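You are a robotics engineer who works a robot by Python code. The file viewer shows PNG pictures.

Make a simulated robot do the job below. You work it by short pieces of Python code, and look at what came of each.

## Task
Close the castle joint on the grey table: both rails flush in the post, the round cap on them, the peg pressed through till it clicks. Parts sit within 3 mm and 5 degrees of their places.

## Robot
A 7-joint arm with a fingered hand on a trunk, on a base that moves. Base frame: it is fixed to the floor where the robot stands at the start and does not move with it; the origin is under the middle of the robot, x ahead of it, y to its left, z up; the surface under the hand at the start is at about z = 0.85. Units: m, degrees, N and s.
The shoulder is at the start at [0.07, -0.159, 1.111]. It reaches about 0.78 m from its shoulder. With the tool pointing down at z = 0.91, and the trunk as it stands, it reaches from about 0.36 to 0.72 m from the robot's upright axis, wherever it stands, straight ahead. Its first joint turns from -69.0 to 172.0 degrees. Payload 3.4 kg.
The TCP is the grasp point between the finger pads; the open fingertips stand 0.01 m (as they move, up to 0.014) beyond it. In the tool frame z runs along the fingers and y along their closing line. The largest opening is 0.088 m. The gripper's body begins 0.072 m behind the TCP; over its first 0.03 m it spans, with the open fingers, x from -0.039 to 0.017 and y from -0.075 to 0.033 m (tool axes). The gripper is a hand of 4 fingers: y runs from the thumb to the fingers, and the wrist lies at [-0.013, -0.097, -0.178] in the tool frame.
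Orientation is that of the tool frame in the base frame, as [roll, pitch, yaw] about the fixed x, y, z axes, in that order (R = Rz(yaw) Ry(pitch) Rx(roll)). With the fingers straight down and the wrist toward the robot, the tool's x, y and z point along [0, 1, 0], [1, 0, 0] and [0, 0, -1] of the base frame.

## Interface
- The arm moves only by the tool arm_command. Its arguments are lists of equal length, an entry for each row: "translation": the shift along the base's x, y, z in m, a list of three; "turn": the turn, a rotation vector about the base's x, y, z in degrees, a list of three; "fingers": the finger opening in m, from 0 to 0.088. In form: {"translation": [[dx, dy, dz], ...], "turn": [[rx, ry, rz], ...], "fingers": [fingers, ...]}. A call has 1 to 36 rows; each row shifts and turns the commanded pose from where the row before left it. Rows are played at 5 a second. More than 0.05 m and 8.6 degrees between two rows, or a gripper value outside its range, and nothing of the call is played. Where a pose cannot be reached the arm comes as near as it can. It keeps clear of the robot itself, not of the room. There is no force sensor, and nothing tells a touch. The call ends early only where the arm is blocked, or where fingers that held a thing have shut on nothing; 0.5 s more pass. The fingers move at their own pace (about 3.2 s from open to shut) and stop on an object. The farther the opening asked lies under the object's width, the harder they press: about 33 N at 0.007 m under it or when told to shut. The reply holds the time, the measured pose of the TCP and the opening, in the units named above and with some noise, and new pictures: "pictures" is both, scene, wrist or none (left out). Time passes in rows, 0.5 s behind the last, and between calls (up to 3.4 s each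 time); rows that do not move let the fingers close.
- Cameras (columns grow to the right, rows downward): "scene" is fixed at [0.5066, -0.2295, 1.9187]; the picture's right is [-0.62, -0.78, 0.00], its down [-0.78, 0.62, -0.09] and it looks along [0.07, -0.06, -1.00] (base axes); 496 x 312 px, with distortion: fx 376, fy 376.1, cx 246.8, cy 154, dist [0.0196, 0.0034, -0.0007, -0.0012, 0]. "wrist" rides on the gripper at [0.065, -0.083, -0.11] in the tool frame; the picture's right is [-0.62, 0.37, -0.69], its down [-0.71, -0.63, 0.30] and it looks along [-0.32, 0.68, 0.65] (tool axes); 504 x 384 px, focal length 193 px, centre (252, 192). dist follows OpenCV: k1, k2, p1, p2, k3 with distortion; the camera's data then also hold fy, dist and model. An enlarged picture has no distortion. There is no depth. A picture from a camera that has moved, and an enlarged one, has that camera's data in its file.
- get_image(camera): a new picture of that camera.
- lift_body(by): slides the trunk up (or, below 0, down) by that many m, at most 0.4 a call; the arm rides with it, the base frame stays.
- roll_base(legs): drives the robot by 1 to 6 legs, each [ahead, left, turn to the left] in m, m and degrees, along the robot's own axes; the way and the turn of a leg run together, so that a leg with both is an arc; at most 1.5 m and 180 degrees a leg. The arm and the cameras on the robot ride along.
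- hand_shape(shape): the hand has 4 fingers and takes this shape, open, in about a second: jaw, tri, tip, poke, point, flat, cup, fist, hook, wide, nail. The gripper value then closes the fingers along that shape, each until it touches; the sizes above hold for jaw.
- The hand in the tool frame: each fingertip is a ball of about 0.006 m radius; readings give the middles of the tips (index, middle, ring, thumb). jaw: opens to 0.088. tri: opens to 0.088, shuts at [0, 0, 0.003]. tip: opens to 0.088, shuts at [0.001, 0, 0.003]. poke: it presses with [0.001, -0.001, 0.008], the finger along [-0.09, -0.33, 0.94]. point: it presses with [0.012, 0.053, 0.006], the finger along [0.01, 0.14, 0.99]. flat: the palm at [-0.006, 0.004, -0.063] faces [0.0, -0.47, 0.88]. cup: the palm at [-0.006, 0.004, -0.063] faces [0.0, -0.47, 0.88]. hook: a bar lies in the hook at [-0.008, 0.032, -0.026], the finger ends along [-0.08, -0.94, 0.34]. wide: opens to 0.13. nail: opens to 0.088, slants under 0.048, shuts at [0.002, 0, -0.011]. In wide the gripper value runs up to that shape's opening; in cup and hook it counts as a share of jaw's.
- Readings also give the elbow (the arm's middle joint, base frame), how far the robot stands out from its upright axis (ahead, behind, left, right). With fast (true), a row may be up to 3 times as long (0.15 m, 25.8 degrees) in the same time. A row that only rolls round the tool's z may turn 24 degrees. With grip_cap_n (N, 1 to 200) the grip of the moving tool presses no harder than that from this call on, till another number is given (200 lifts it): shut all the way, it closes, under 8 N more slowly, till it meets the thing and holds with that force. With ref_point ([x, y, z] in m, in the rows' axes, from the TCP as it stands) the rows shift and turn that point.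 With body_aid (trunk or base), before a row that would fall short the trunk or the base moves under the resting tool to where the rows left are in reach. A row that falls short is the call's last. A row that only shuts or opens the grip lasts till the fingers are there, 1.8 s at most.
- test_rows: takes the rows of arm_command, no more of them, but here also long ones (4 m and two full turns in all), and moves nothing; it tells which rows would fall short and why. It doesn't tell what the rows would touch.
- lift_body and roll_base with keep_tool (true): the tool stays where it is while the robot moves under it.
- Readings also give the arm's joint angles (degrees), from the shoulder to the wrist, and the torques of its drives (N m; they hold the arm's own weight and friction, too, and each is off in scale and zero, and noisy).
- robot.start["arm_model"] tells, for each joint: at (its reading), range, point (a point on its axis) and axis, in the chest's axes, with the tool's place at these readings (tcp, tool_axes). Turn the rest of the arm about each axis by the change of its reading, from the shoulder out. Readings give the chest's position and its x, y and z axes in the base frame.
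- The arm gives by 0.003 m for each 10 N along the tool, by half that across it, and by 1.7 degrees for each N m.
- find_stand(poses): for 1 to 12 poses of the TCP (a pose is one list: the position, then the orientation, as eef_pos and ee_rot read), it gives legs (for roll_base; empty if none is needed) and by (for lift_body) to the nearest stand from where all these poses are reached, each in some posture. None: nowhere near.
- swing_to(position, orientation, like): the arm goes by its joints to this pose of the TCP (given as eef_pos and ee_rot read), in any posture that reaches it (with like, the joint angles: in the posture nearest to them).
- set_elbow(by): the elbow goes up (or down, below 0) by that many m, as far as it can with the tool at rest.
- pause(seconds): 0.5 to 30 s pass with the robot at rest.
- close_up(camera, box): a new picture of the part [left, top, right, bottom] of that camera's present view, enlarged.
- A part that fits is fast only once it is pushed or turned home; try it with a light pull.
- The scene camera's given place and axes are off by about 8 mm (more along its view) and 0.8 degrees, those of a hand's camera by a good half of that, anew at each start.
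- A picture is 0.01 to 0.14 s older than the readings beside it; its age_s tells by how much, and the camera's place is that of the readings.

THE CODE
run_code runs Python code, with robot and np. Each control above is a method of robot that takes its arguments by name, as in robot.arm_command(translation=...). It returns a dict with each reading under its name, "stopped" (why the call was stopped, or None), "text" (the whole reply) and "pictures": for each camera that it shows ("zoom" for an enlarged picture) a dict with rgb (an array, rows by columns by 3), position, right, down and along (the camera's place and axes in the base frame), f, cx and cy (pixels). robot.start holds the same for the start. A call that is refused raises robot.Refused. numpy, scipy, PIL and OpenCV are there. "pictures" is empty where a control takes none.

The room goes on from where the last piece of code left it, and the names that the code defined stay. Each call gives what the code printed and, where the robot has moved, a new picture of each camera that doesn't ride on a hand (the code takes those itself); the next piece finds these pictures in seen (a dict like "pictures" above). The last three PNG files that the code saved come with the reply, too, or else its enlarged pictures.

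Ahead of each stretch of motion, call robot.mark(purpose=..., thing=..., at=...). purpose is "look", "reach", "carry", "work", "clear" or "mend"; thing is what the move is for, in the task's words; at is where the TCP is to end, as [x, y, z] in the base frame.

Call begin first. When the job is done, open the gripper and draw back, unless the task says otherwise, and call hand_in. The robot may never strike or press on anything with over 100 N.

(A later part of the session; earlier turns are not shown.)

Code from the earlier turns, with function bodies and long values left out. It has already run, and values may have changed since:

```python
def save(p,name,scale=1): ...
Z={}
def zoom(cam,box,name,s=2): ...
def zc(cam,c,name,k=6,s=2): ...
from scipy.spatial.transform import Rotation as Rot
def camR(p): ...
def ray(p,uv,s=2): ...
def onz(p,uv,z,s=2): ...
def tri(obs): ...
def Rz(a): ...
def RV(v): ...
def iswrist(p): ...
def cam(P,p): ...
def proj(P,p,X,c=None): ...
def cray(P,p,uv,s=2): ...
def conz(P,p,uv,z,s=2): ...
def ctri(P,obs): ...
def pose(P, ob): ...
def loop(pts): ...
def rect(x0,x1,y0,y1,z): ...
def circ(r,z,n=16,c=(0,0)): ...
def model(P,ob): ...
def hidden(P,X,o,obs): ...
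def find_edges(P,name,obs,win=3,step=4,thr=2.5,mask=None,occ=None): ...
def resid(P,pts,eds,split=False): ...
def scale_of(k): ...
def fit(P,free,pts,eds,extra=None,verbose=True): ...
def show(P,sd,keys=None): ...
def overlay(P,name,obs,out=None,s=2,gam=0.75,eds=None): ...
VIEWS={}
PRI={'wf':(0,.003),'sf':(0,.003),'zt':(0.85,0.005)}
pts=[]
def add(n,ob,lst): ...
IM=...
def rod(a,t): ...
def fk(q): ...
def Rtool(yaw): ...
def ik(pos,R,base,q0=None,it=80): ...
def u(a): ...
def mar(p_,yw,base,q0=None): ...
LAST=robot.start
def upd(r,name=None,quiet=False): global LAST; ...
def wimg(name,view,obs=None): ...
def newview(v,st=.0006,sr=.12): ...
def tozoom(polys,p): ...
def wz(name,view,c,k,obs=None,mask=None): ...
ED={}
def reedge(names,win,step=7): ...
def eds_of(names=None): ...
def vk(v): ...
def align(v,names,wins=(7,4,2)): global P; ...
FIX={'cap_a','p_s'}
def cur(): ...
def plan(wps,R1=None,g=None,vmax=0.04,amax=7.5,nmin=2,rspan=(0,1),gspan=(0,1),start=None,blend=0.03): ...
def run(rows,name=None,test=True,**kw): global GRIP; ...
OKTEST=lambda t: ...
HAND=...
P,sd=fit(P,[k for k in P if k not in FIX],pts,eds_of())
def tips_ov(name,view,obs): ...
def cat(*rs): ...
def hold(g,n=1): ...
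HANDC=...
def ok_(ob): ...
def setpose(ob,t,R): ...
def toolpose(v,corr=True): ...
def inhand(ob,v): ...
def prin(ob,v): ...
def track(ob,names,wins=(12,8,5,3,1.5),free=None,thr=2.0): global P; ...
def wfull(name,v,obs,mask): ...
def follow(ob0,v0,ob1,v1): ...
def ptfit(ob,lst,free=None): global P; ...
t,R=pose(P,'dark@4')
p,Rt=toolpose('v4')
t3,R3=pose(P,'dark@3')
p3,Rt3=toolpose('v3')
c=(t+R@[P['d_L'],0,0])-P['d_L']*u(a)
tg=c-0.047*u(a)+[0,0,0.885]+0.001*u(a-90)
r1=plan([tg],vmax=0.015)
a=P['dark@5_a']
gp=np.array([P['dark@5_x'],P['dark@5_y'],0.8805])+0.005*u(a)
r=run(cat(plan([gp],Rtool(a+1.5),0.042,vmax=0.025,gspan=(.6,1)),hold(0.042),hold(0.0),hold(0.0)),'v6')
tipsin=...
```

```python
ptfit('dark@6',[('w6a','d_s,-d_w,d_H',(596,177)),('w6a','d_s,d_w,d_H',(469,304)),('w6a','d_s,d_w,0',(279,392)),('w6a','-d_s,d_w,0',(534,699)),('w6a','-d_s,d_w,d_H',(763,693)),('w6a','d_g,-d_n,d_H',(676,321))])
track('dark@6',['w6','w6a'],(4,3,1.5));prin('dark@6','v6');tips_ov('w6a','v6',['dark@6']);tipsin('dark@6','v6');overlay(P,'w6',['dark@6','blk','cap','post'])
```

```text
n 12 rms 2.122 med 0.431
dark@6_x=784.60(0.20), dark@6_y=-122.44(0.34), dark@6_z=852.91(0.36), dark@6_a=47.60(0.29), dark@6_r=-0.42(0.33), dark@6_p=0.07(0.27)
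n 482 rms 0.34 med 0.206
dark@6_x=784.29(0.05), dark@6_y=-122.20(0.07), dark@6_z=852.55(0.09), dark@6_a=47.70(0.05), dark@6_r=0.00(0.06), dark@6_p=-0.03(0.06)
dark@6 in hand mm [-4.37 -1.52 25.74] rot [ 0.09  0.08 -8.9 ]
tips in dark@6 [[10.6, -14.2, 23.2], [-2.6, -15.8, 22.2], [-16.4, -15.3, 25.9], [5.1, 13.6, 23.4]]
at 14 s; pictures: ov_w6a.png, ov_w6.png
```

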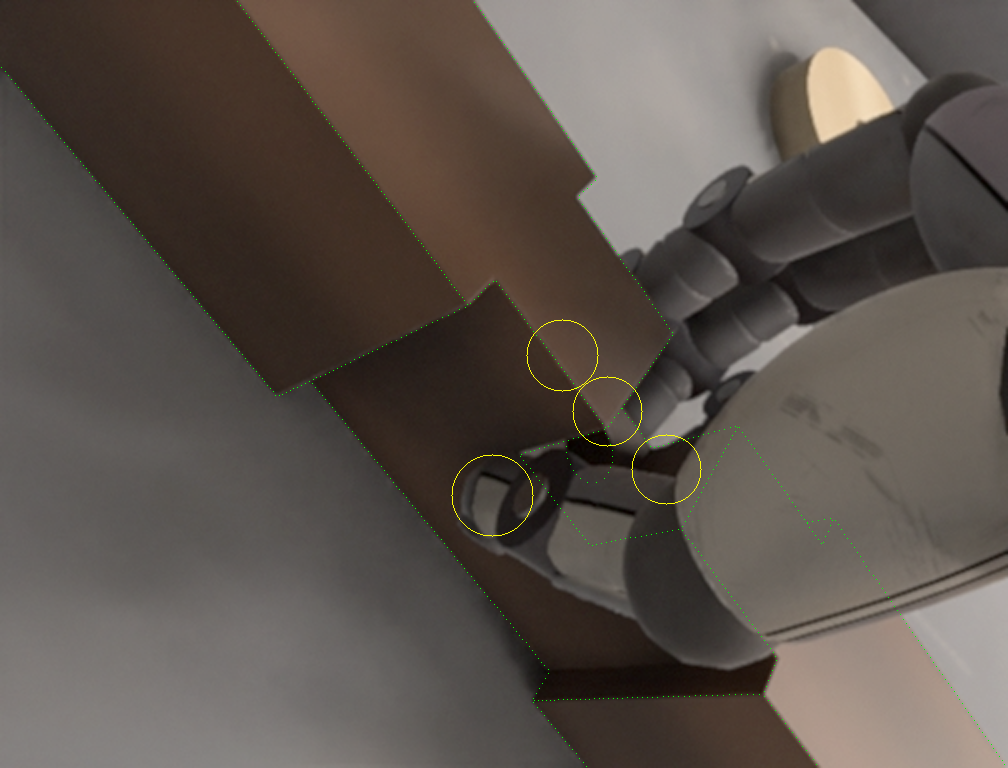

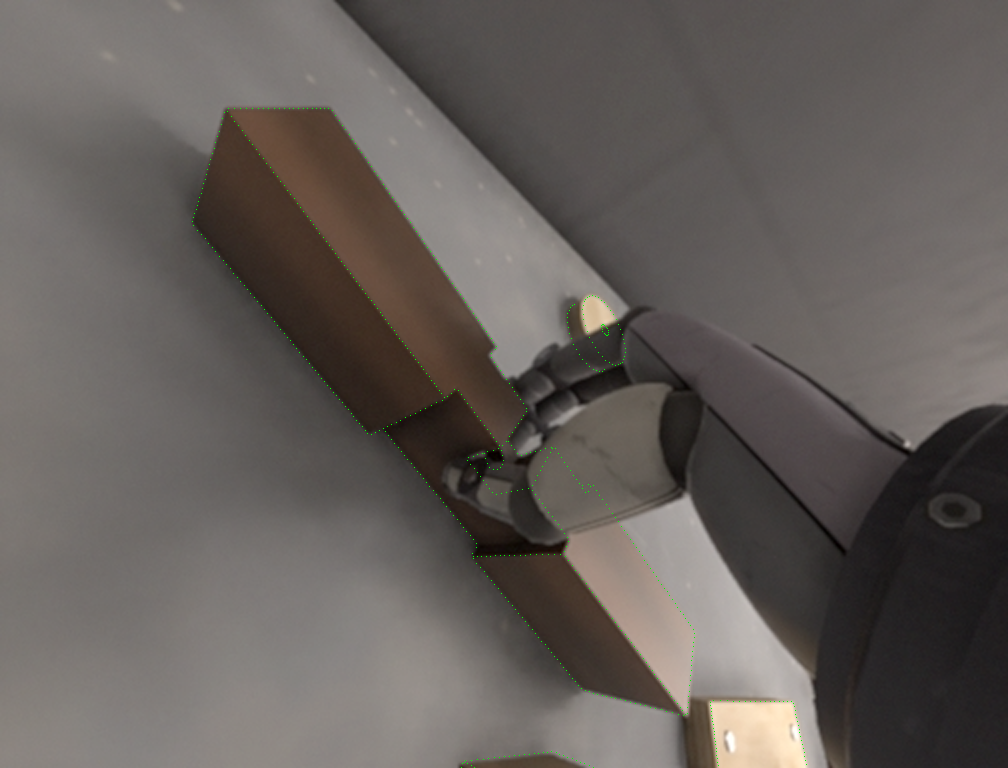

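```python
robot.mark(purpose='carry',thing='dark rail',at=[0.569,-0.354,1.003])
run(plan([cur()[0]+[0,-0.004,0.05]],vmax=0.02),'v7');newview('v7');print(LAST['fingertips'])
def look(ob0,v0,ob,v,c=(460,430),k=2.5,wins=(8,5,3),others=(),mask=None):
    mask=mask or HANDC
    follow(ob0,v0,ob,v);n='w'+v[1:];obs=[ob]+list(others);wfull(n,v,obs,mask);wz(n+'a',v,c,k,obs,mask)
    track(ob,[n],wins);track(ob,[n,n+'a'],(3,1.5));prin(ob,v);tipsin(ob,v);overlay(P,n,obs)
look('dark@6','v6','dark@7','v7')
```

```text
test: every row is in reach
fingertips at the last pose, as now bent (base frame): [[0.802, -0.129, 0.928], [0.794, -0.139, 0.928], [0.785, -0.15, 0.93], [0.778, -0.114, 0.928]]
4 rows
pos [0.7878, -0.1245, 0.9316] rot [179.9, -0.1, 56.6] open 0.014 stopped None 
 q [106.4, -0.6, 46.8, 45.8, 95.0, 63.5, -98.3] tau [21.31, -0.13, 4.04, -5.11, -0.54, -0.13, 0.08] chest [0.1061, -0.0895, 1.1107] t 15.4
[[0.0046, 0.0153, 0.0022], [-0.0096, 0.0127, 0.003], [-0.0242, 0.0117, 0.0004], [0.0028, -0.0141, 0.0023]]
n 229 rms 0.437 med 0.199
dark@7_x=784.74(0.14), dark@7_y=-127.23(0.12), dark@7_z=901.82(0.16), dark@7_a=48.31(0.08), dark@7_r=0.27(0.16), dark@7_p=0.46(0.11)
n 487 rms 0.386 med 0.251
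dark@7_x=784.48(0.05), dark@7_y=-127.12(0.07), dark@7_z=901.88(0.09), dark@7_a=48.29(0.05), dark@7_r=0.66(0.06), dark@7_p=0.51(0.06)
dark@7 in hand mm [-4.07 -1.38 29.71] rot [ 0.79  0.57 -8.31]
tips in dark@7 [[10.7, -14.9, 27.8], [-3.7, -14.4, 26.9], [-18.3, -15.5, 29.3], [4.7, 13.9, 27.3]]
at 15 s; pictures: scene, ov_w7.png
```

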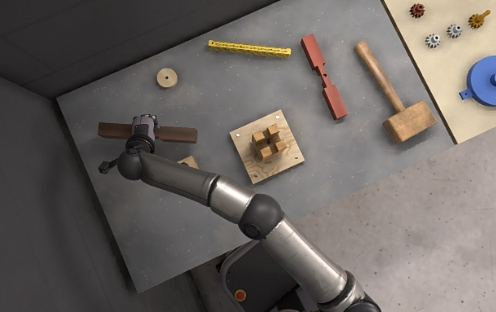

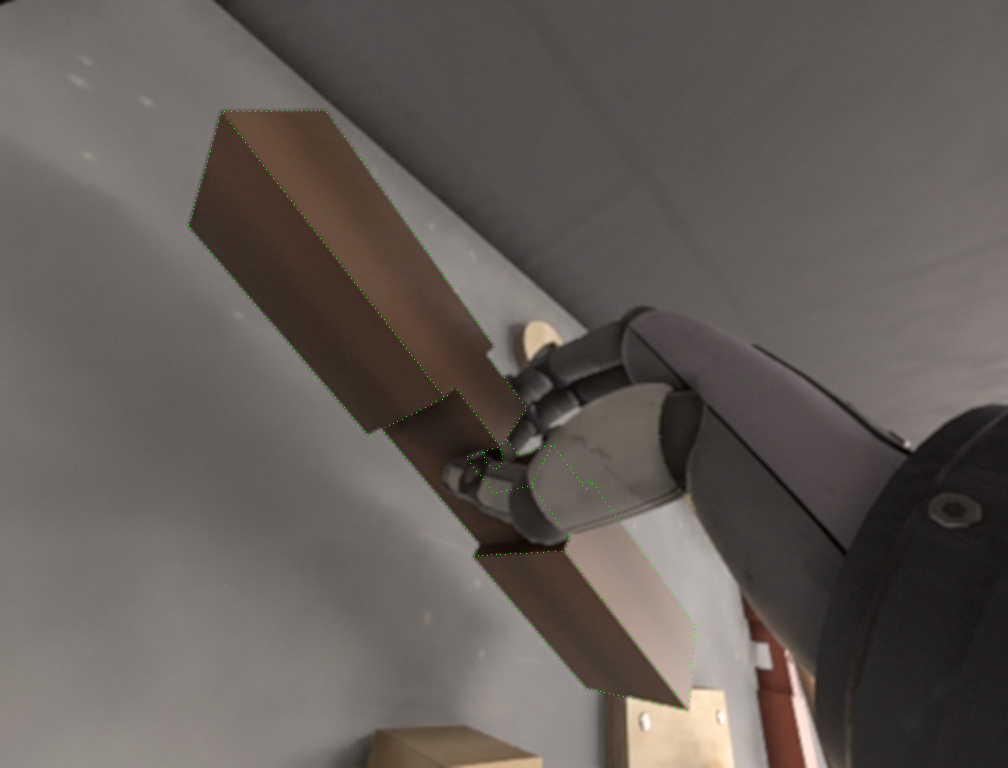

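```python
names={'v0':'wpost',**{f'v{i}':f'w{i}' for i in range(1,8)}}
MT=[];MR=[]
for v,n in names.items():
    V=VIEWS[v];p=Z[n];MT.append(V['R'].T@(p['position']-V['pos']));MR.append(V['R'].T@camR(p))
MRm=Rot.from_matrix(MR).mean().as_matrix();MTm=np.mean(MT,0)
for (v,n),a,b in zip(names.items(),MT,MR):
    r=VIEWS[v]['r'];t,R,_,_=fk(r['joint angles']);Ca=np.array(r['chest axes']).T;f=Ca@t+r['chest position']
    Rt=camR(Z[n])@MRm.T;pc_=Z[n]['position']-Rt@MTm
    print(v,(a*1000).round(1),np.degrees(Rot.from_matrix(b@MRm.T).as_rotvec()).round(2),'tcp by cam',pc_,'fk',f)
print(MTm,MRm.T)
```

```text
v0 [  65.5  -83.3 -110.2] [-0.08 -0.06 -0.15] tcp by cam [ 0.5387 -0.1095  1.1136] fk [ 0.5383 -0.1078  1.1149]
v1 [  64.8  -83.8 -111.5] [-0.08  0.05 -0.14] tcp by cam [ 0.6439 -0.1982  1.1134] fk [ 0.6446 -0.1977  1.1135]
v2 [  65.2  -82.  -109.7] [ 0.16 -0.07  0.09] tcp by cam [ 0.7685 -0.1511  0.9281] fk [ 0.7678 -0.1496  0.928 ]
v3 [  65.3  -82.4 -108.7] [0.2  0.2  0.02] tcp by cam [ 0.7685 -0.1545  0.8832] fk [ 0.7676 -0.1536  0.884 ]
v4 [  65.6  -81.8 -108.9] [-0.13 -0.11  0.02] tcp by cam [ 0.7681 -0.155   0.9238] fk [ 0.7671 -0.154   0.9239]
v5 [  65.5  -83.5 -109.9] [-0.03  0.   -0.03] tcp by cam [ 0.7602 -0.1662  0.8835] fk [ 0.7595 -0.1646  0.8838]
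v6 [  65.8  -82.7 -111.9] [-0.02  0.02  0.11] tcp by cam [ 0.788  -0.1192  0.8804] fk [ 0.7874 -0.119   0.8808]
v7 [  66.1  -82.7 -108.2] [-0.03 -0.04  0.06] tcp by cam [ 0.7881 -0.1241  0.93  ] fk [ 0.7878 -0.1247  0.9316]
[ 0.0655 -0.0828 -0.1099] [[-0.6204  0.3677 -0.6928]
 [-0.7139 -0.6305  0.3046]
 [-0.3248  0.6836  0.6536]]
at 15 s; pictures: none, as the robot has not moved
```

```python
MTm=np.array([0.0653,-0.0828,-0.1099])
def tcp_by_cam(p):
    Rt=camR(p)@MRm.T;return np.array(p['position'])-Rt@MTm,Rt
for v,n in names.items(): VIEWS[v]['pos'],VIEWS[v]['R']=tcp_by_cam(Z[n])
CUR=(VIEWS['v7']['pos'],VIEWS['v7']['R'])
def cur(): return CUR[0].copy(),CUR[1].copy()
def upd(r,name=None,quiet=False):
    global LAST,CUR
    LAST=r;CUR=tcp_by_cam(robot.get_image(camera='wrist')['pictures']['wrist'])
    print('pos',CUR[0],'rot',Rot.from_matrix(CUR[1]).as_euler('xyz',degrees=True).round(2),'open',r['opening'],'stopped',r['stopped'],'\n q',r['joint angles'],'tau',r['joint torques'],'chest',r['chest position'],'t',r['time_s'],'\n tips',r['fingertips'])
    if name: VIEWS[name]=dict(pos=CUR[0],R=CUR[1],r=r);newview(name,.0005,.07)
    return r
prin('dark@6','v6');prin('dark@7','v7');tipsin('dark@7','v7')
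def tool_for(ob,v,t,R):
    th,Rh=inhand(ob,v);Rt=R@Rh.T;return np.array(t)-Rt@th,Rt
def ptop(): return np.array([P['post_x'],P['post_y'],P['zt']+P['p_H']])
tp,Rt=tool_for('dark@7','v7',ptop()+[0,0,0.010],Rz(P['post_a']));print(tp,Rot.from_matrix(Rt).as_euler('xyz',degrees=True))
p0=cur()[0]
robot.mark(purpose='carry',thing='dark rail',at=(tp-[0,0,.027]).round(4).tolist())
rows=plan([[p0[0]-.005,p0[1]-.01,1.04],tp+[0.01,0.01,0.025],tp],Rt,vmax=0.035,rspan=(.2,.9),blend=0.05)
r=run(rows,'v8')
if r: look('dark@7','v7','dark@8','v8',c=(400,470),others=['post'])
```

```text
dark@6 in hand mm [-4.76 -1.52 27.76] rot [ 0.11  0.1  -8.78]
dark@7 in hand mm [-4.74 -1.46 28.12] rot [ 0.82  0.53 -8.24]
tips in dark@7 [[11.4, -14.9, 26.2], [-3.0, -14.4, 25.3], [-17.7, -15.4, 27.8], [5.4, 13.9, 25.7]]
[ 0.5689 -0.3541  1.0308] [179.1459  -0.4743  84.5735]
test: every row is in reach
fingertips at the last pose, as now bent (base frame): [[0.584, -0.351, 1.028], [0.581, -0.366, 1.028], [0.578, -0.38, 1.031], [0.555, -0.351, 1.029]]
14 rows
pos [ 0.567  -0.3552  1.0311] rot [178.98  -0.72  84.55] open 0.014 stopped None 
 q [150.3, 80.6, 45.2, 122.4, 78.1, 70.9, -132.3] tau [9.3, -7.95, 8.77, -2.24, -0.35, -0.48, 0.05] chest [0.1047, -0.0911, 1.1105] t 19.2 
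 tips [[0.0025, 0.0141, 0.0027], [-0.009, 0.0129, 0.0028], [-0.0228, 0.0118, 0.001], [-0.0008, -0.0139, 0.0013]]
n 226 rms 0.506 med 0.174
dark@8_x=565.67(0.14), dark@8_y=-360.00(0.11), dark@8_z=1002.67(0.14), dark@8_a=78.88(0.08), dark@8_r=-0.26(0.16), dark@8_p=-1.57(0.10)
n 456 rms 0.37 med 0.243
dark@8_x=565.38(0.06), dark@8_y=-360.07(0.06), dark@8_z=1002.74(0.09), dark@8_a=78.89(0.04), dark@8_r=0.09(0.07), dark@8_p=-1.59(0.06)
dark@8 in hand mm [-5.37 -1.63 28.23] rot [ 0.99 -0.82 -5.67]
tips in dark@8 [[9.7, -14.4, 25.7], [-1.8, -14.4, 25.7], [-15.6, -14.6, 27.7], [3.7, 13.1, 26.7]]
at 19 s; pictures: scene, ov_w8.png
```

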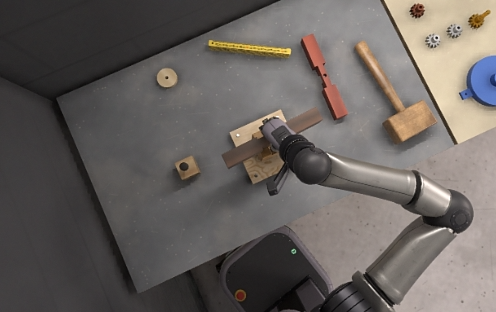

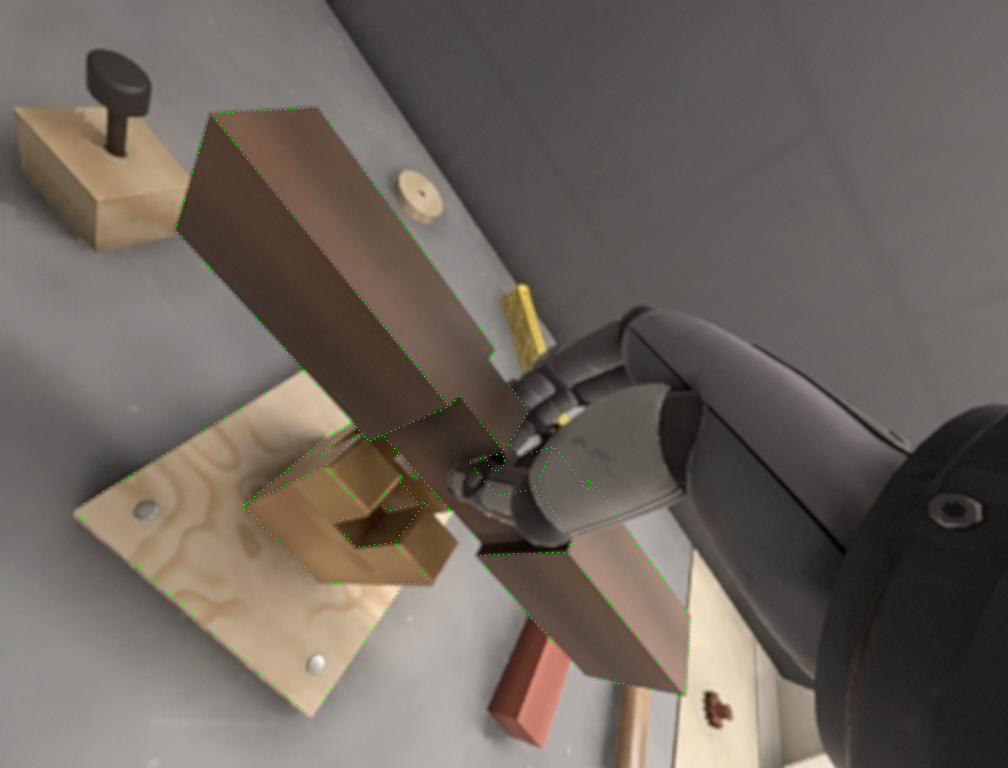

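```python
def sedge(n,obs,occ,win,step=7): ED[n]=find_edges(P,n,obs,win=win,step=step,mask=IM[n][1],occ=occ)
wz('w8b','v8',(350,510),4,['post'],HANDC);wz('w8c','v8',(230,560),2.4,['post'],HANDC);wz('w8d','v8',(110,150),3.6,['blk']);wz('w8e','v8',(420,195),6,['cap'])
N8=['w8b','w8c','w8d','w8e']
def STATIC(): return [k for k in P if k not in FIX and '@' not in k and not(k[0]=='v' and k.split('_')[0] not in SV)]
SV={'v0','v1','v2','v8'}
for v in SV:
    for k in vk(v):PRI[k]=(0,.0005 if k[-2]=='t' else .07)
for w in(4,2,1.5):
    for n in N8:sedge(n,IM[n][0],['dark@8'],w)
    P,sd=fit(P,STATIC(),pts,eds_of())
show(P,sd)
track('dark@8',['w8','w8a'],(3,1.5));prin('dark@8','v8')
def rel(ob):
    t,R=pose(P,ob);Rp=Rz(P['post_a']+(-90 if ob.startswith('red') else 0));print(ob,'rel post top mm',(Rp.T@(t-ptop())*1000).round(2),'rot',np.degrees(Rot.from_matrix(Rp.T@R).as_rotvec()).round(2))
rel('dark@8')
zc('scene',(272,140),'s8',4);overlay(P,'s8',['dark@8','post']);overlay(P,'w8a',['dark@8','post']);overlay(P,'w8d',['blk'])
```

```text
n 5075 rms 0.442 med 0.173
n 5147 rms 0.372 med 0.175
n 5150 rms 0.368 med 0.174
zt=851.76(3.04), wf=0.64(0.55), sf=-2.56(2.53), post_x=567.20(1.20), post_y=-358.54(1.18), post_a=76.21(0.12), p_h=32.90(0.07), p_a=11.27(0.03), p_b=8.20(0.03), p_H=140.20(0.63), p_c=1.14(0.17), p_cv=2.27(0.57), p_fw=89.69(0.23), p_fn=103.42(0.25), p_t=17.34(0.09), p_hp=79.85(0.15), p_rh=4.47(0.06), dark_x=793.70(1.37), dark_y=-112.68(1.33), dark_a=59.43(0.12), d_L=124.66(0.25), d_w=16.83(0.04), d_s=33.45(0.08), d_n=10.85(0.04), d_H=49.06(0.12), d_g=8.84(0.06), d_d=30.92(0.16), d_rh=4.82(0.07), red_x=621.62(1.17), red_y=-609.81(1.15), red_a=-16.31(0.12), r_L=124.91(0.25), r_w=16.92(0.05), r_s=33.47(0.09), r_n=7.95(0.05), r_H=34.83(0.09), r_g=12.04(0.08), r_d=17.95(0.14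), r_rh=4.88(0.08), blk_x=654.78(1.34), blk_y=-148.58(1.29), blk_a=76.08(0.13), b_h=24.94(0.05), b_H=49.51(0.12), cap_x=899.46(1.25), cap_y=-258.27(1.26), c_R=28.14(0.07), c_H=13.69(0.09), c_rh=4.39(0.07), stx=2.47(1.36), srx=0.44(0.02), wtx=1.99(2.21), wrx=-0.43(0.09), sty=-0.48(1.29), sry=0.26(0.03), wty=2.21(1.63), wry=0.38(0.05), stz=5.12(4.29), srz=0.07(0.12), wtz=1.36(2.37), wrz=0.55(0.09), v0_tx=-0.42(0.38), v0_rx=0.04(0.04), v0_ty=-0.32(0.38), v0_ry=0.04(0.04), v0_tz=0.14(0.30), v0_rz=-0.05(0.04), v1_tx=0.47(0.33), v1_rx=-0.07(0.04), v1_ty=0.08(0.33), v1_ry=0.01(0.04), v1_tz=0.02(0.29), v1_rz=-0.00(0.04), v2_tx=0.01(0.48), v2_rx=0.03(0.04), v2_ty=0.29(0.48), v2_ry=-0.09(0.04), v2_tz=-0.13(0.34), v2_rz=-0.02(0.04), v8_tx=0.25(0.42), v8_rx=-0.05(0.04), v8_ty=0.29(0.40), v8_ry=0.03(0.04), v8_tz=0.04(0.26), v8_rz=0.03(0.04)
n 457 rms 0.376 med 0.247
dark@8_x=566.00(0.06), dark@8_y=-359.76(0.06), dark@8_z=1002.12(0.09), dark@8_a=78.79(0.04), dark@8_r=0.12(0.07), dark@8_p=-1.53(0.06)
dark@8 in hand mm [-5.31 -1.27 28.91] rot [ 1.   -0.81 -5.8 ]
dark@8 rel post top mm [-1.48  0.87 10.16] rot [ 0.16 -1.53  2.58]
s8 (312, 496, 3) 1502.8 147.1 211.5
at 19 s; pictures: ov_s8.png, ov_w8a.png, ov_w8d.png
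```

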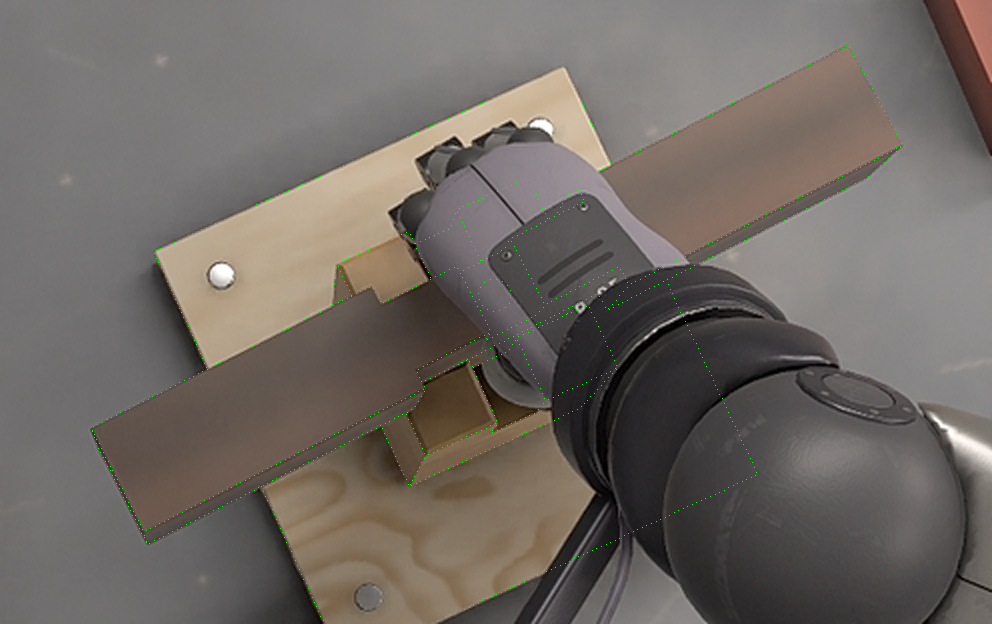

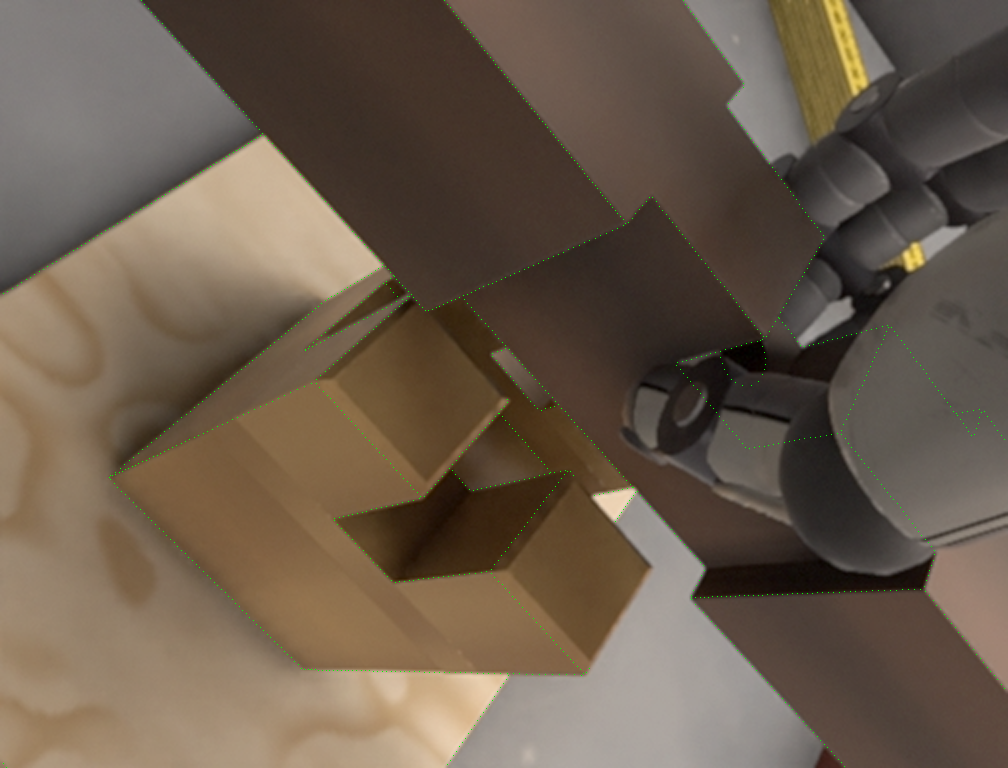

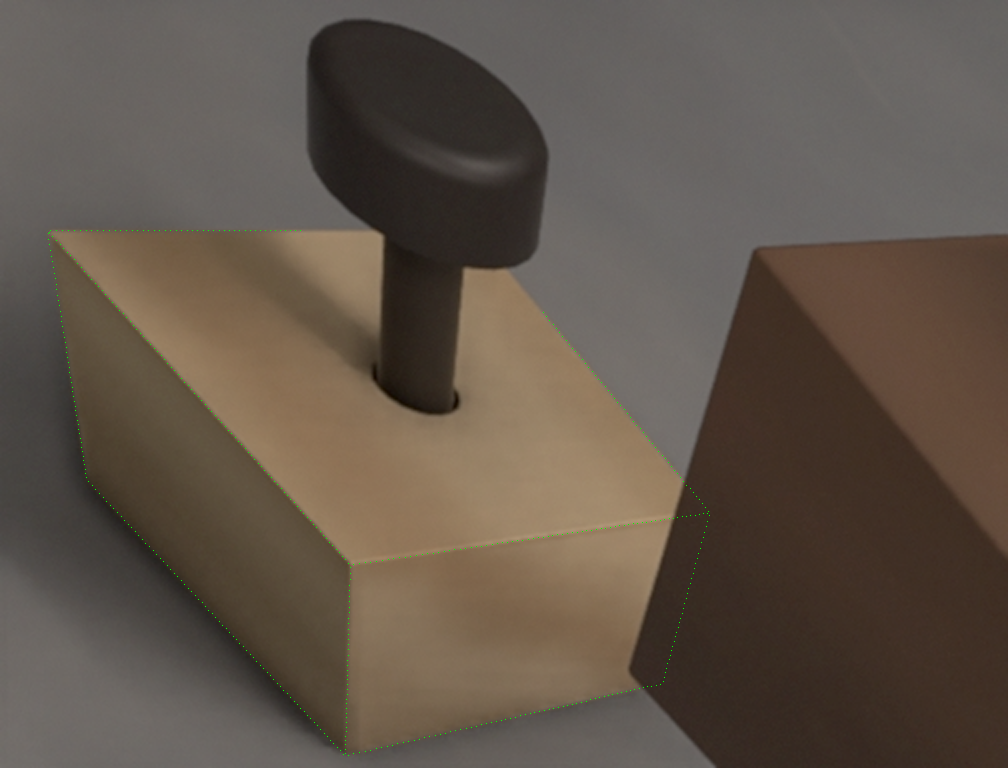

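```python
tp,Rt=tool_for('dark@8','v8',ptop()+[0,0,0.002],Rz(P['post_a']));print(tp,Rot.from_matrix(Rt).as_euler('xyz',degrees=True))
run(plan([tp],Rt,vmax=0.005,nmin=3),'v9',test=False)
def look2(ob0,v0,ob,v,c=(400,470),k=2.5,wins=(6,3),others=(),mask=None,ref=('post',)):
    global P
    mask=mask or HANDC
    follow(ob0,v0,ob,v);n='w'+v[1:];obs=[ob]+list(ref)+list(others);wfull(n,v,obs,mask);wz(n+'a',v,c,k,obs,mask);wz(n+'b',v,(230,560),2.4,obs,mask)
    track(ob,[n],wins)
    for w in(3,1.5):
        e=sum([find_edges(P,m,list(ref),win=w,step=6,mask=IM[m][1],occ=obs) for m in(n,n+'a',n+'b')],[]);P,sd=fit(P,vk(v),[],e,verbose=w<2)
    show(P,sd)
    track(ob,[n,n+'a'],(3,1.5));prin(ob,v);tipsin(ob,v);rel(ob);overlay(P,n+'a',obs)
look2('dark@8','v8','dark@9','v9')
```

```text
[ 0.5688 -0.353   1.0228] [179.0421   0.8622  81.9968]
4 rows
pos [ 0.5711 -0.353   1.0229] rot [179.06   1.1   82.39] open 0.0139 stopped None 
 q [149.0, 78.0, 44.2, 123.0, 75.5, 71.0, -127.8] tau [9.44, -7.06, 8.65, -1.76, -0.42, -0.43, 0.02] chest [0.1047, -0.0912, 1.1105] t 20.5 
 tips [[0.0042, 0.0141, 0.003], [-0.009, 0.0129, 0.0028], [-0.0245, 0.0125, 0.0014], [-0.002, -0.0148, 0.0008]]
n 227 rms 0.524 med 0.2
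dark@9_x=569.69(0.14), dark@9_y=-358.54(0.10), dark@9_z=994.06(0.14), dark@9_a=78.91(0.08), dark@9_r=-0.29(0.16), dark@9_p=-0.43(0.10)
n 652 rms 0.444 med 0.287
v9_tx=-0.57(0.07), v9_ty=0.55(0.07), v9_tz=-0.45(0.13), v9_rx=-0.00(0.03), v9_ry=-0.19(0.03), v9_rz=-0.02(0.03)
n 450 rms 0.358 med 0.257
dark@9_x=569.00(0.06), dark@9_y=-358.06(0.06), dark@9_z=993.69(0.09), dark@9_a=78.87(0.04), dark@9_r=-0.19(0.06), dark@9_p=-0.44(0.06)
dark@9 in hand mm [-5.23 -1.35 28.88] rot [ 0.96 -1.48 -3.5 ]
tips in dark@9 [[11.0, -14.4, 25.9], [-2.2, -14.0, 26.4], [-17.7, -14.5, 28.2], [3.1, 14.1, 27.8]]
dark@9 rel post top mm [ 0.89 -1.64  1.73] rot [-0.18 -0.45  2.67]
at 21 s; pictures: scene, ov_w9a.png
```

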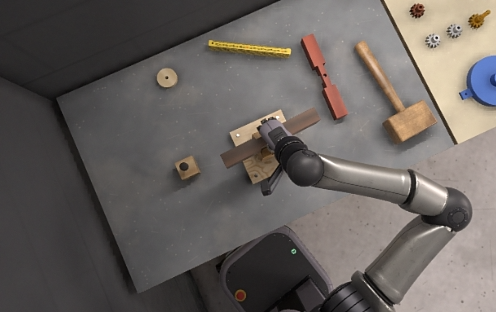

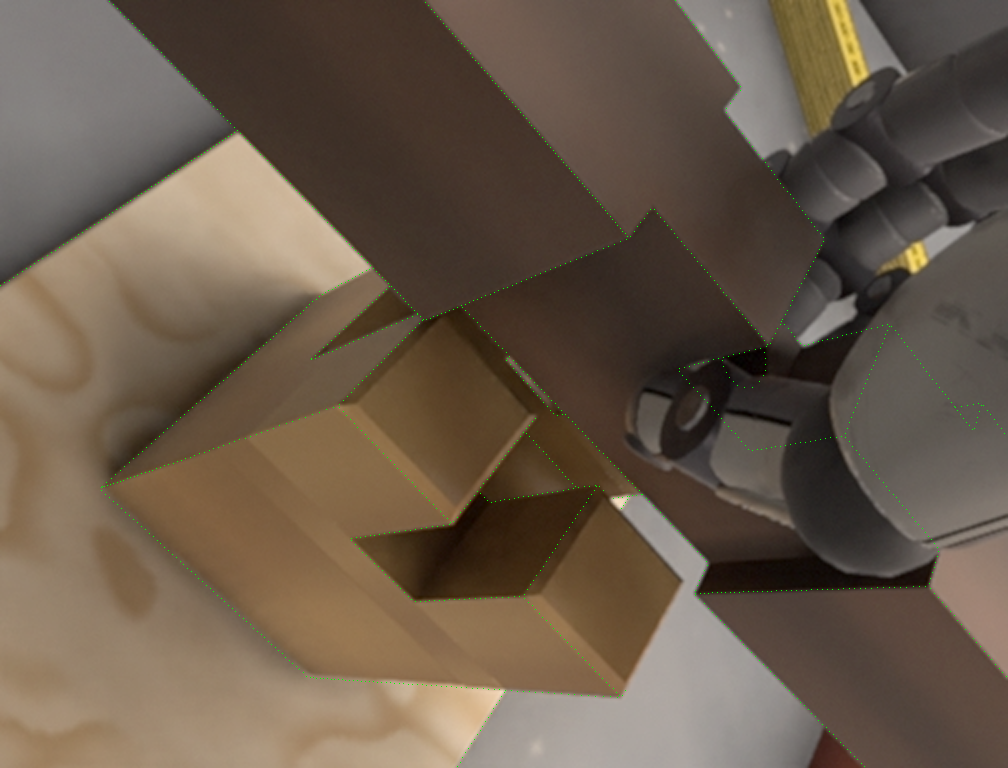

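```python
upd(LAST,'v10');look2('dark@9','v9','dark@10','v10')
```

```text
pos [ 0.5711 -0.353   1.0229] rot [179.06   1.1   82.39] open 0.0139 stopped None 
 q [149.0, 78.0, 44.2, 123.0, 75.5, 71.0, -127.8] tau [9.44, -7.06, 8.65, -1.76, -0.42, -0.43, 0.02] chest [0.1047, -0.0912, 1.1105] t 20.5 
 tips [[0.0042, 0.0141, 0.003], [-0.009, 0.0129, 0.0028], [-0.0245, 0.0125, 0.0014], [-0.002, -0.0148, 0.0008]]
n 227 rms 0.539 med 0.186
dark@10_x=569.69(0.14), dark@10_y=-358.54(0.10), dark@10_z=994.06(0.14), dark@10_a=78.90(0.08), dark@10_r=-0.29(0.16), dark@10_p=-0.42(0.10)
n 655 rms 0.44 med 0.278
v10_tx=-0.57(0.07), v10_ty=0.55(0.07), v10_tz=-0.45(0.13), v10_rx=-0.00(0.03), v10_ry=-0.19(0.03), v10_rz=-0.02(0.03)
n 449 rms 0.357 med 0.262
dark@10_x=569.00(0.06), dark@10_y=-358.06(0.06), dark@10_z=993.70(0.09), dark@10_a=78.87(0.04), dark@10_r=-0.19(0.06), dark@10_p=-0.44(0.06)
dark@10 in hand mm [-5.23 -1.36 28.87] rot [ 0.96 -1.48 -3.51]
tips in dark@10 [[11.0, -14.4, 25.9], [-2.2, -14.0, 26.4], [-17.7, -14.5, 28.2], [3.1, 14.1, 27.8]]
dark@10 rel post top mm [ 0.89 -1.64  1.74] rot [-0.18 -0.44  2.66]
at 21 s; pictures: ov_w10a.png
```

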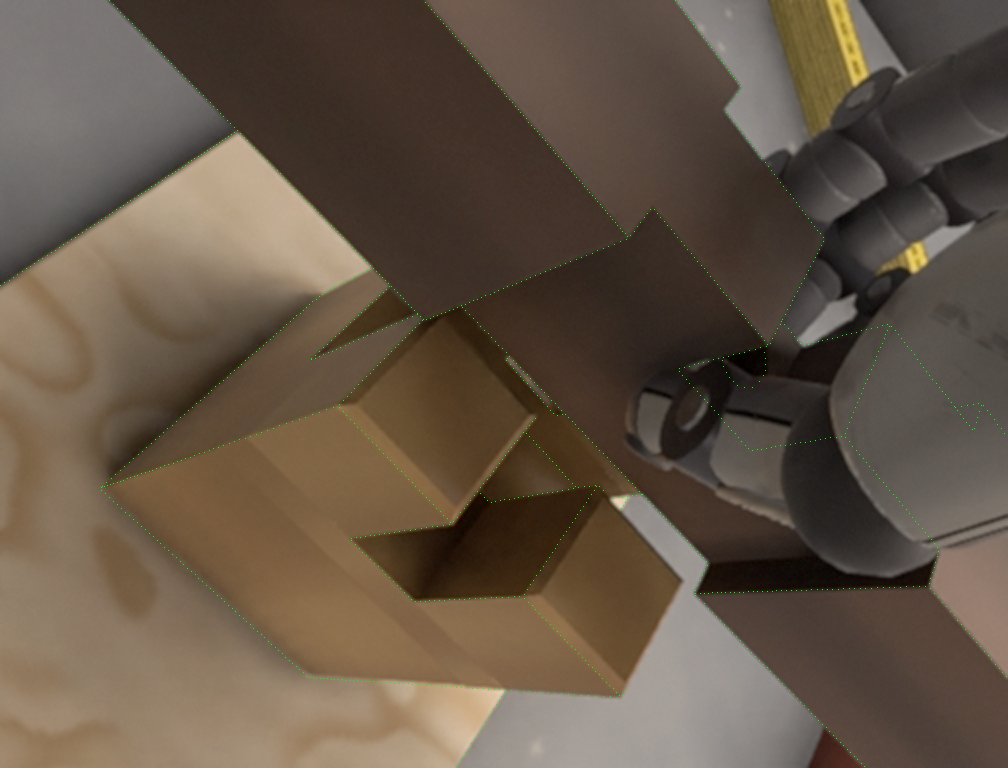

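```python
def corr(ob,v,t,R,gain=1.0):
    tp,Rt=tool_for(ob,v,t,R);p,Rc=toolpose(v);p0,R0_=cur()
    return p0+gain*(tp-p),Rot.from_rotvec(gain*Rot.from_matrix(Rt@Rc.T).as_rotvec()).as_matrix()@R0_
tp,Rt=corr('dark@10','v10',ptop()+[0,0,0.001],Rz(P['post_a']));print(tp,Rot.from_matrix(Rt).as_euler('xyz',degrees=True))
run(plan([tp],Rt,vmax=0.005,nmin=3),'v11',test=False)
look2('dark@10','v10','dark@11','v11')
```

```text
[ 0.5697 -0.3534  1.0222] [179.2756   1.5258  79.7321]
3 rows
pos [ 0.5689 -0.3517  1.0214] rot [179.63   1.59  79.72] open 0.0139 stopped None 
 q [148.9, 76.8, 44.1, 123.1, 75.0, 72.7, -124.5] tau [10.39, -7.44, 9.04, -1.45, -0.37, -0.25, 0.1] chest [0.1047, -0.0911, 1.1105] t 21.5 
 tips [[0.0053, 0.0138, 0.0028], [-0.009, 0.0129, 0.0028], [-0.0245, 0.0125, 0.0014], [-0.002, -0.0148, 0.0008]]
n 222 rms 0.534 med 0.184
dark@11_x=566.93(0.14), dark@11_y=-357.37(0.10), dark@11_z=992.55(0.15), dark@11_a=76.89(0.08), dark@11_r=0.30(0.16), dark@11_p=-0.04(0.11)
n 523 rms 0.396 med 0.217
v11_tx=0.45(0.07), v11_ty=-0.98(0.09), v11_tz=0.55(0.14), v11_rx=-0.01(0.03), v11_ry=-0.00(0.04), v11_rz=-0.02(0.04)
n 453 rms 0.37 med 0.273
dark@11_x=567.10(0.06), dark@11_y=-358.41(0.06), dark@11_z=993.15(0.10), dark@11_a=76.89(0.05), dark@11_r=0.66(0.06), dark@11_p=-0.08(0.07)
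dark@11 in hand mm [-5.21 -1.36 28.95] rot [ 1.07 -1.69 -2.81]
tips in dark@11 [[12.0, -14.1, 26.1], [-2.3, -13.9, 26.5], [-17.8, -14.2, 28.4], [3.4, 14.1, 27.8]]
dark@11 rel post top mm [0.1  0.12 1.19] rot [ 0.66 -0.07  0.68]
at 21 s; pictures: scene, ov_w11a.png
```

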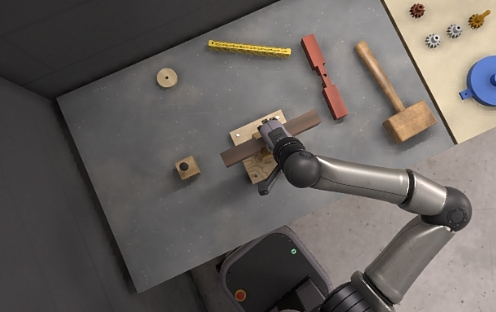

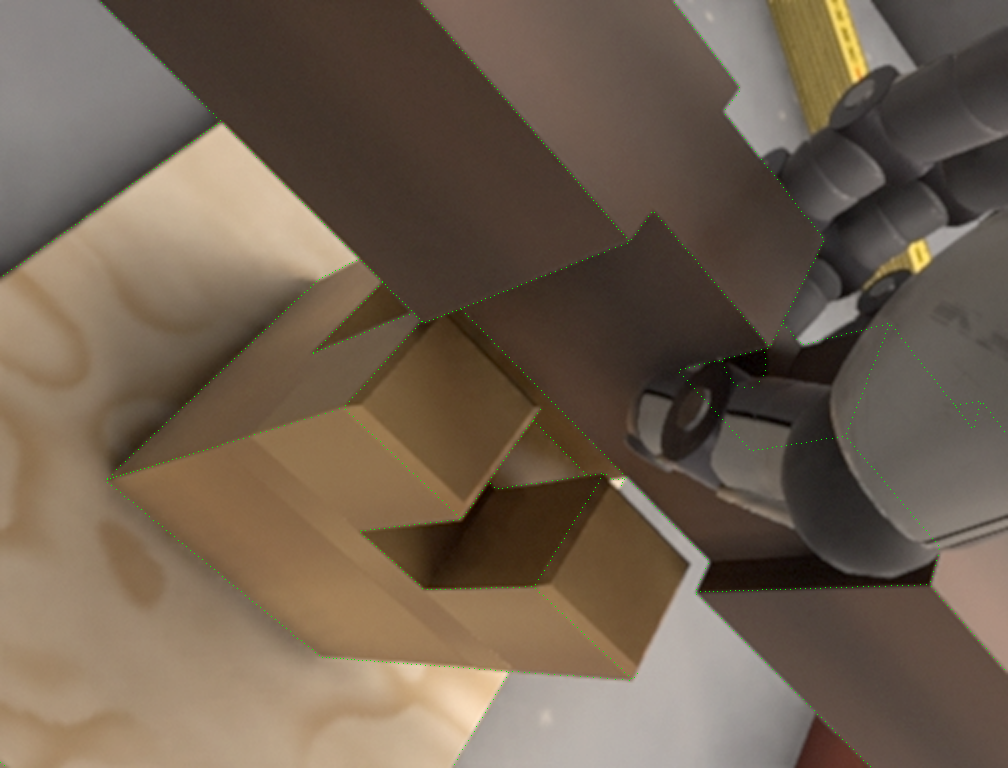

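```python
tp,Rt=corr('dark@11','v11',ptop()+[0,0,-0.017],Rz(P['post_a']+0.2)@RV([0.2,0,0]))
run(plan([tp],Rt,vmax=0.004,rspan=(0,.3)),'v12',test=False)
look2('dark@11','v11','dark@12','v12')
```

```text
7 rows
pos [ 0.5696 -0.3526  1.0036] rot [179.14   1.69  79.19] open 0.0141 stopped None 
 q [147.4, 77.6, 42.6, 124.5, 71.5, 71.2, -122.3] tau [9.04, -6.43, 8.13, -1.51, -0.54, -0.36, 0.05] chest [0.1048, -0.0911, 1.1105] t 23.0 
 tips [[0.0047, 0.0129, 0.0028], [-0.009, 0.0129, 0.0028], [-0.0245, 0.0125, 0.0014], [-0.002, -0.0148, 0.0008]]
n 207 rms 0.451 med 0.153
dark@12_x=567.79(0.15), dark@12_y=-358.17(0.11), dark@12_z=974.81(0.15), dark@12_a=76.25(0.08), dark@12_r=-0.59(0.16), dark@12_p=-0.65(0.10)
n 571 rms 0.506 med 0.319
v12_tx=-0.17(0.06), v12_ty=-0.71(0.08), v12_tz=0.96(0.14), v12_rx=-0.07(0.03), v12_ry=-0.10(0.03), v12_rz=-0.07(0.03)
n 420 rms 0.348 med 0.248
dark@12_x=567.47(0.07), dark@12_y=-358.94(0.06), dark@12_z=975.78(0.10), dark@12_a=76.23(0.05), dark@12_r=-0.36(0.06), dark@12_p=-0.66(0.07)
dark@12 in hand mm [-5.03 -1.33 28.94] rot [ 0.63 -2.37 -2.91]
tips in dark@12 [[11.5, -13.4, 25.9], [-2.2, -14.1, 26.4], [-17.6, -14.5, 28.5], [3.5, 13.9, 27.9]]
dark@12 rel post top mm [ -0.33  -0.37 -16.18] rot [-0.36 -0.66  0.02]
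at 23 s; pictures: scene, ov_w12a.png
```

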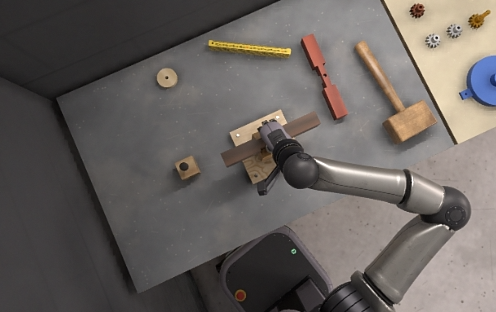

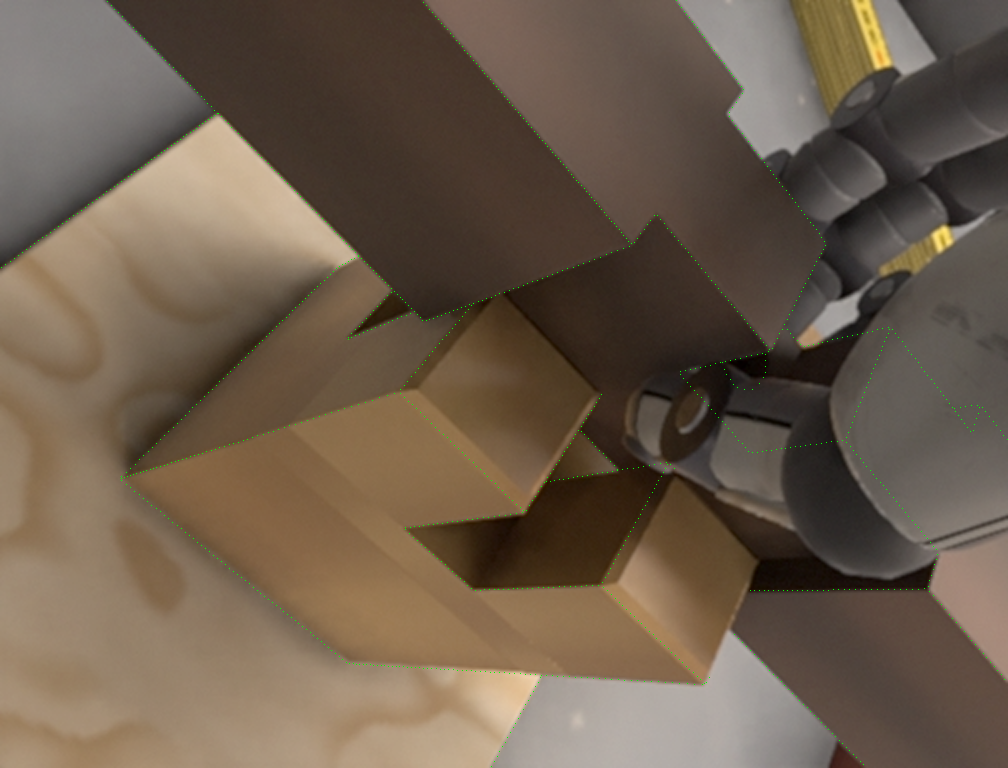

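```python
robot.mark(purpose='clear',thing='dark rail',at=cur()[0].round(4).tolist())
run(cat(hold(0.02),hold(0.044)),'v13',test=False)
setpose('dark@13',np.array([P['post_x'],P['post_y'],P['zt']+P['p_fw']]),Rz(P['post_a']))
wfull('w13','v13',['dark@13','post'],HAND);overlay(P,'w13',['dark@13','post'])
wz('w13a','v13',(420,490),2.5,['dark@13','post'],HAND);overlay(P,'w13a',['dark@13','post'])
```

```text
2 rows
pos [ 0.5692 -0.352   1.0031] rot [179.22   1.71  79.1 ] open 0.0429 stopped None 
 q [147.3, 77.5, 42.5, 124.5, 71.4, 71.0, -122.1] tau [8.57, -6.77, 7.66, -1.32, -0.3, -0.26, 0.04] chest [0.1045, -0.091, 1.1105] t 24.5 
 tips [[0.0045, 0.0266, 0.0045], [-0.0095, 0.0282, 0.0034], [-0.0224, 0.0282, 0.0011], [0.0002, -0.0283, 0.0038]]
at 24 s; pictures: scene, ov_w13.png, ov_w13a.png
```

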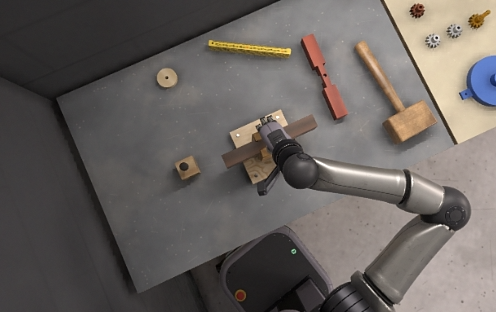

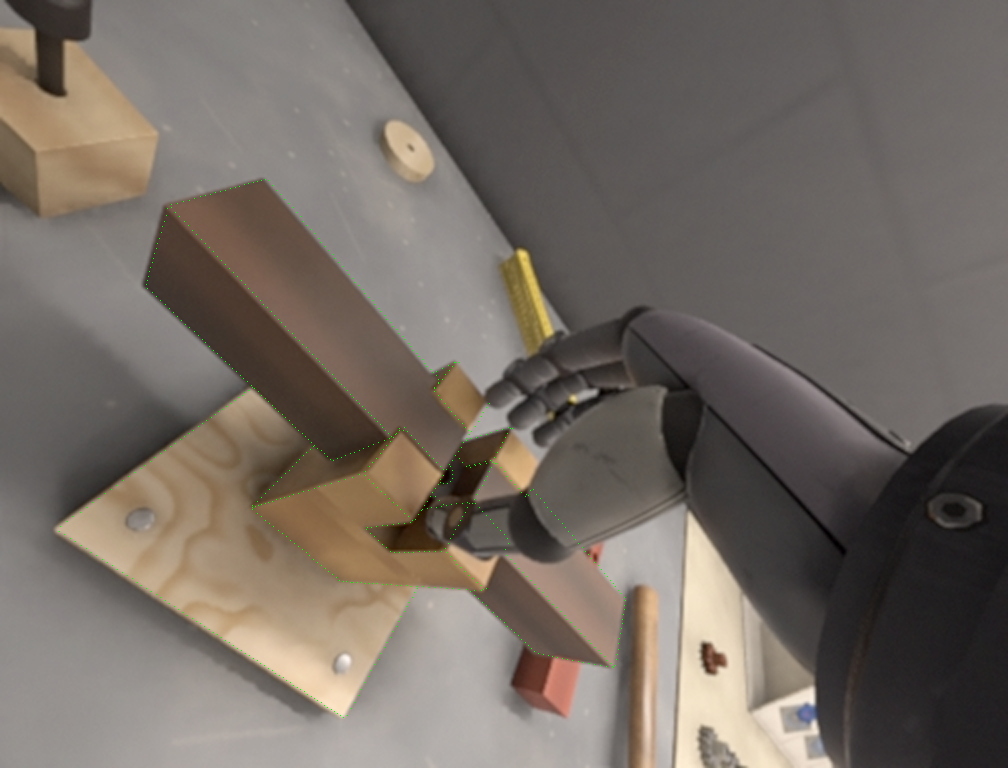

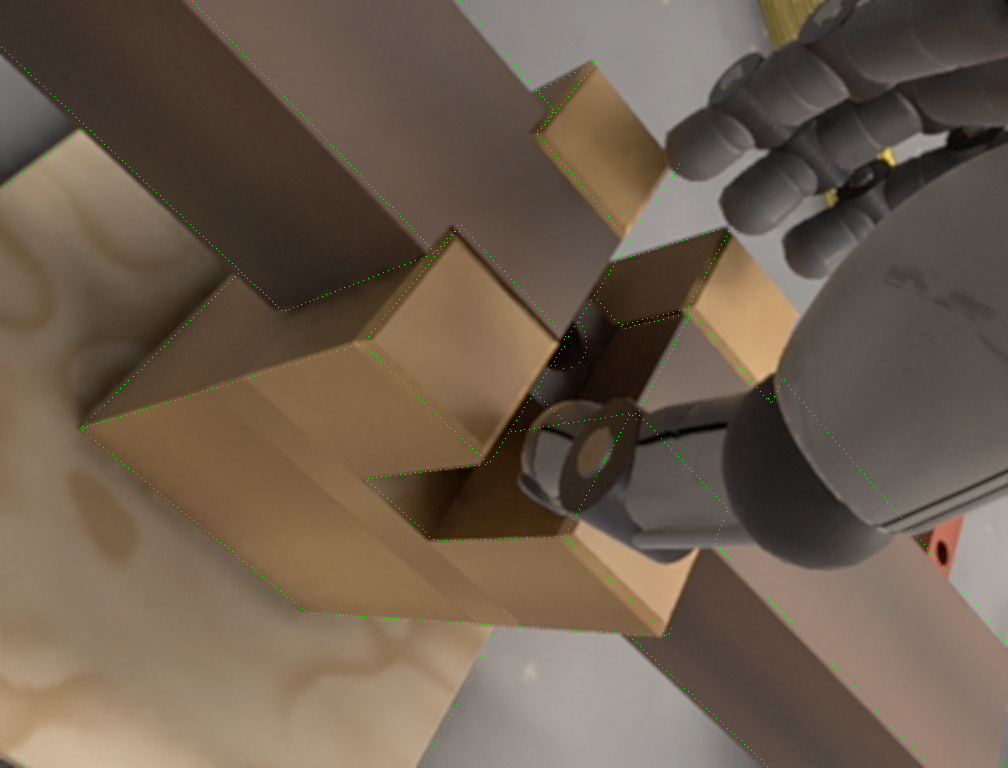

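```python
wz('w13b','v13',(230,560),2.4,['dark@13','post'],HAND);wz('w13c','v13',(260,300),2.6,['dark@13','post'],HAND)
ns=['w13a','w13b','w13c','w13']
for w in(3,1.5):
    e=sum([find_edges(P,m,['post','dark@13'],win=w,step=6,mask=IM[m][1]) for m in ns],[]);P,sd=fit(P,vk('v13')+ok_('dark@13'),[],e)
show(P,sd);rel('dark@13');print('floor',(P['p_fw']-P['p_H'])*1000)
ya=P['red_a']+3
gp=np.array([P['red_x'],P['red_y'],0])+0.005*u(P['red_a'])
robot.mark(purpose='reach',thing='red rail',at=(gp+[0,0,0.881]).round(4).tolist())
p0=cur()[0]
rows=plan([p0+[0,0,.035],gp+[-.003,.015,1.03],gp+[0,0,0.915]],Rtool(ya),0.044,rspan=(0.03,.93),amax=8.4,blend=0.05)
r=run(rows,'v14')
if r: print(r['elbow']);wimg('w14','v14',['post','red','dark@13','cap','blk'])
```

```text
n 818 rms 1.033 med 0.275
n 1082 rms 0.351 med 0.203
v13_tx=0.28(0.07), v13_ty=-0.58(0.10), v13_tz=0.53(0.13), v13_rx=-0.15(0.04), v13_ry=0.06(0.03), v13_rz=0.07(0.03), dark@13_x=566.89(0.08), dark@13_y=-358.34(0.07), dark@13_z=941.47(0.17), dark@13_a=76.21(0.05), dark@13_r=-0.03(0.06), dark@13_p=0.21(0.08)
dark@13 rel post top mm [  0.11   0.34 -50.49] rot [-0.03  0.21 -0.  ]
floor -50.502820995139615
test: every row is in reach
fingertips at the last pose, as now bent (base frame): [[0.625, -0.64, 0.912], [0.611, -0.637, 0.913], [0.598, -0.634, 0.916], [0.634, -0.584, 0.913]]
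15 rows
pos [ 0.6268 -0.6103  0.9149] rot [179.65  -0.22 -13.45] open 0.0431 stopped None 
 q [113.4, 51.5, 38.8, 56.3, 83.4, 80.4, -73.8] tau [14.93, -3.98, 4.89, -3.16, -0.4, -0.03, -0.07] chest [0.105, -0.0911, 1.1105] t 28.0 
 tips [[0.0045, 0.0266, 0.0045], [-0.0095, 0.0282, 0.0034], [-0.0224, 0.0282, 0.0011], [0.0002, -0.0283, 0.0038]]
[0.3564, -0.4526, 1.1649]
at 28 s; pictures: scene, w14.png
```

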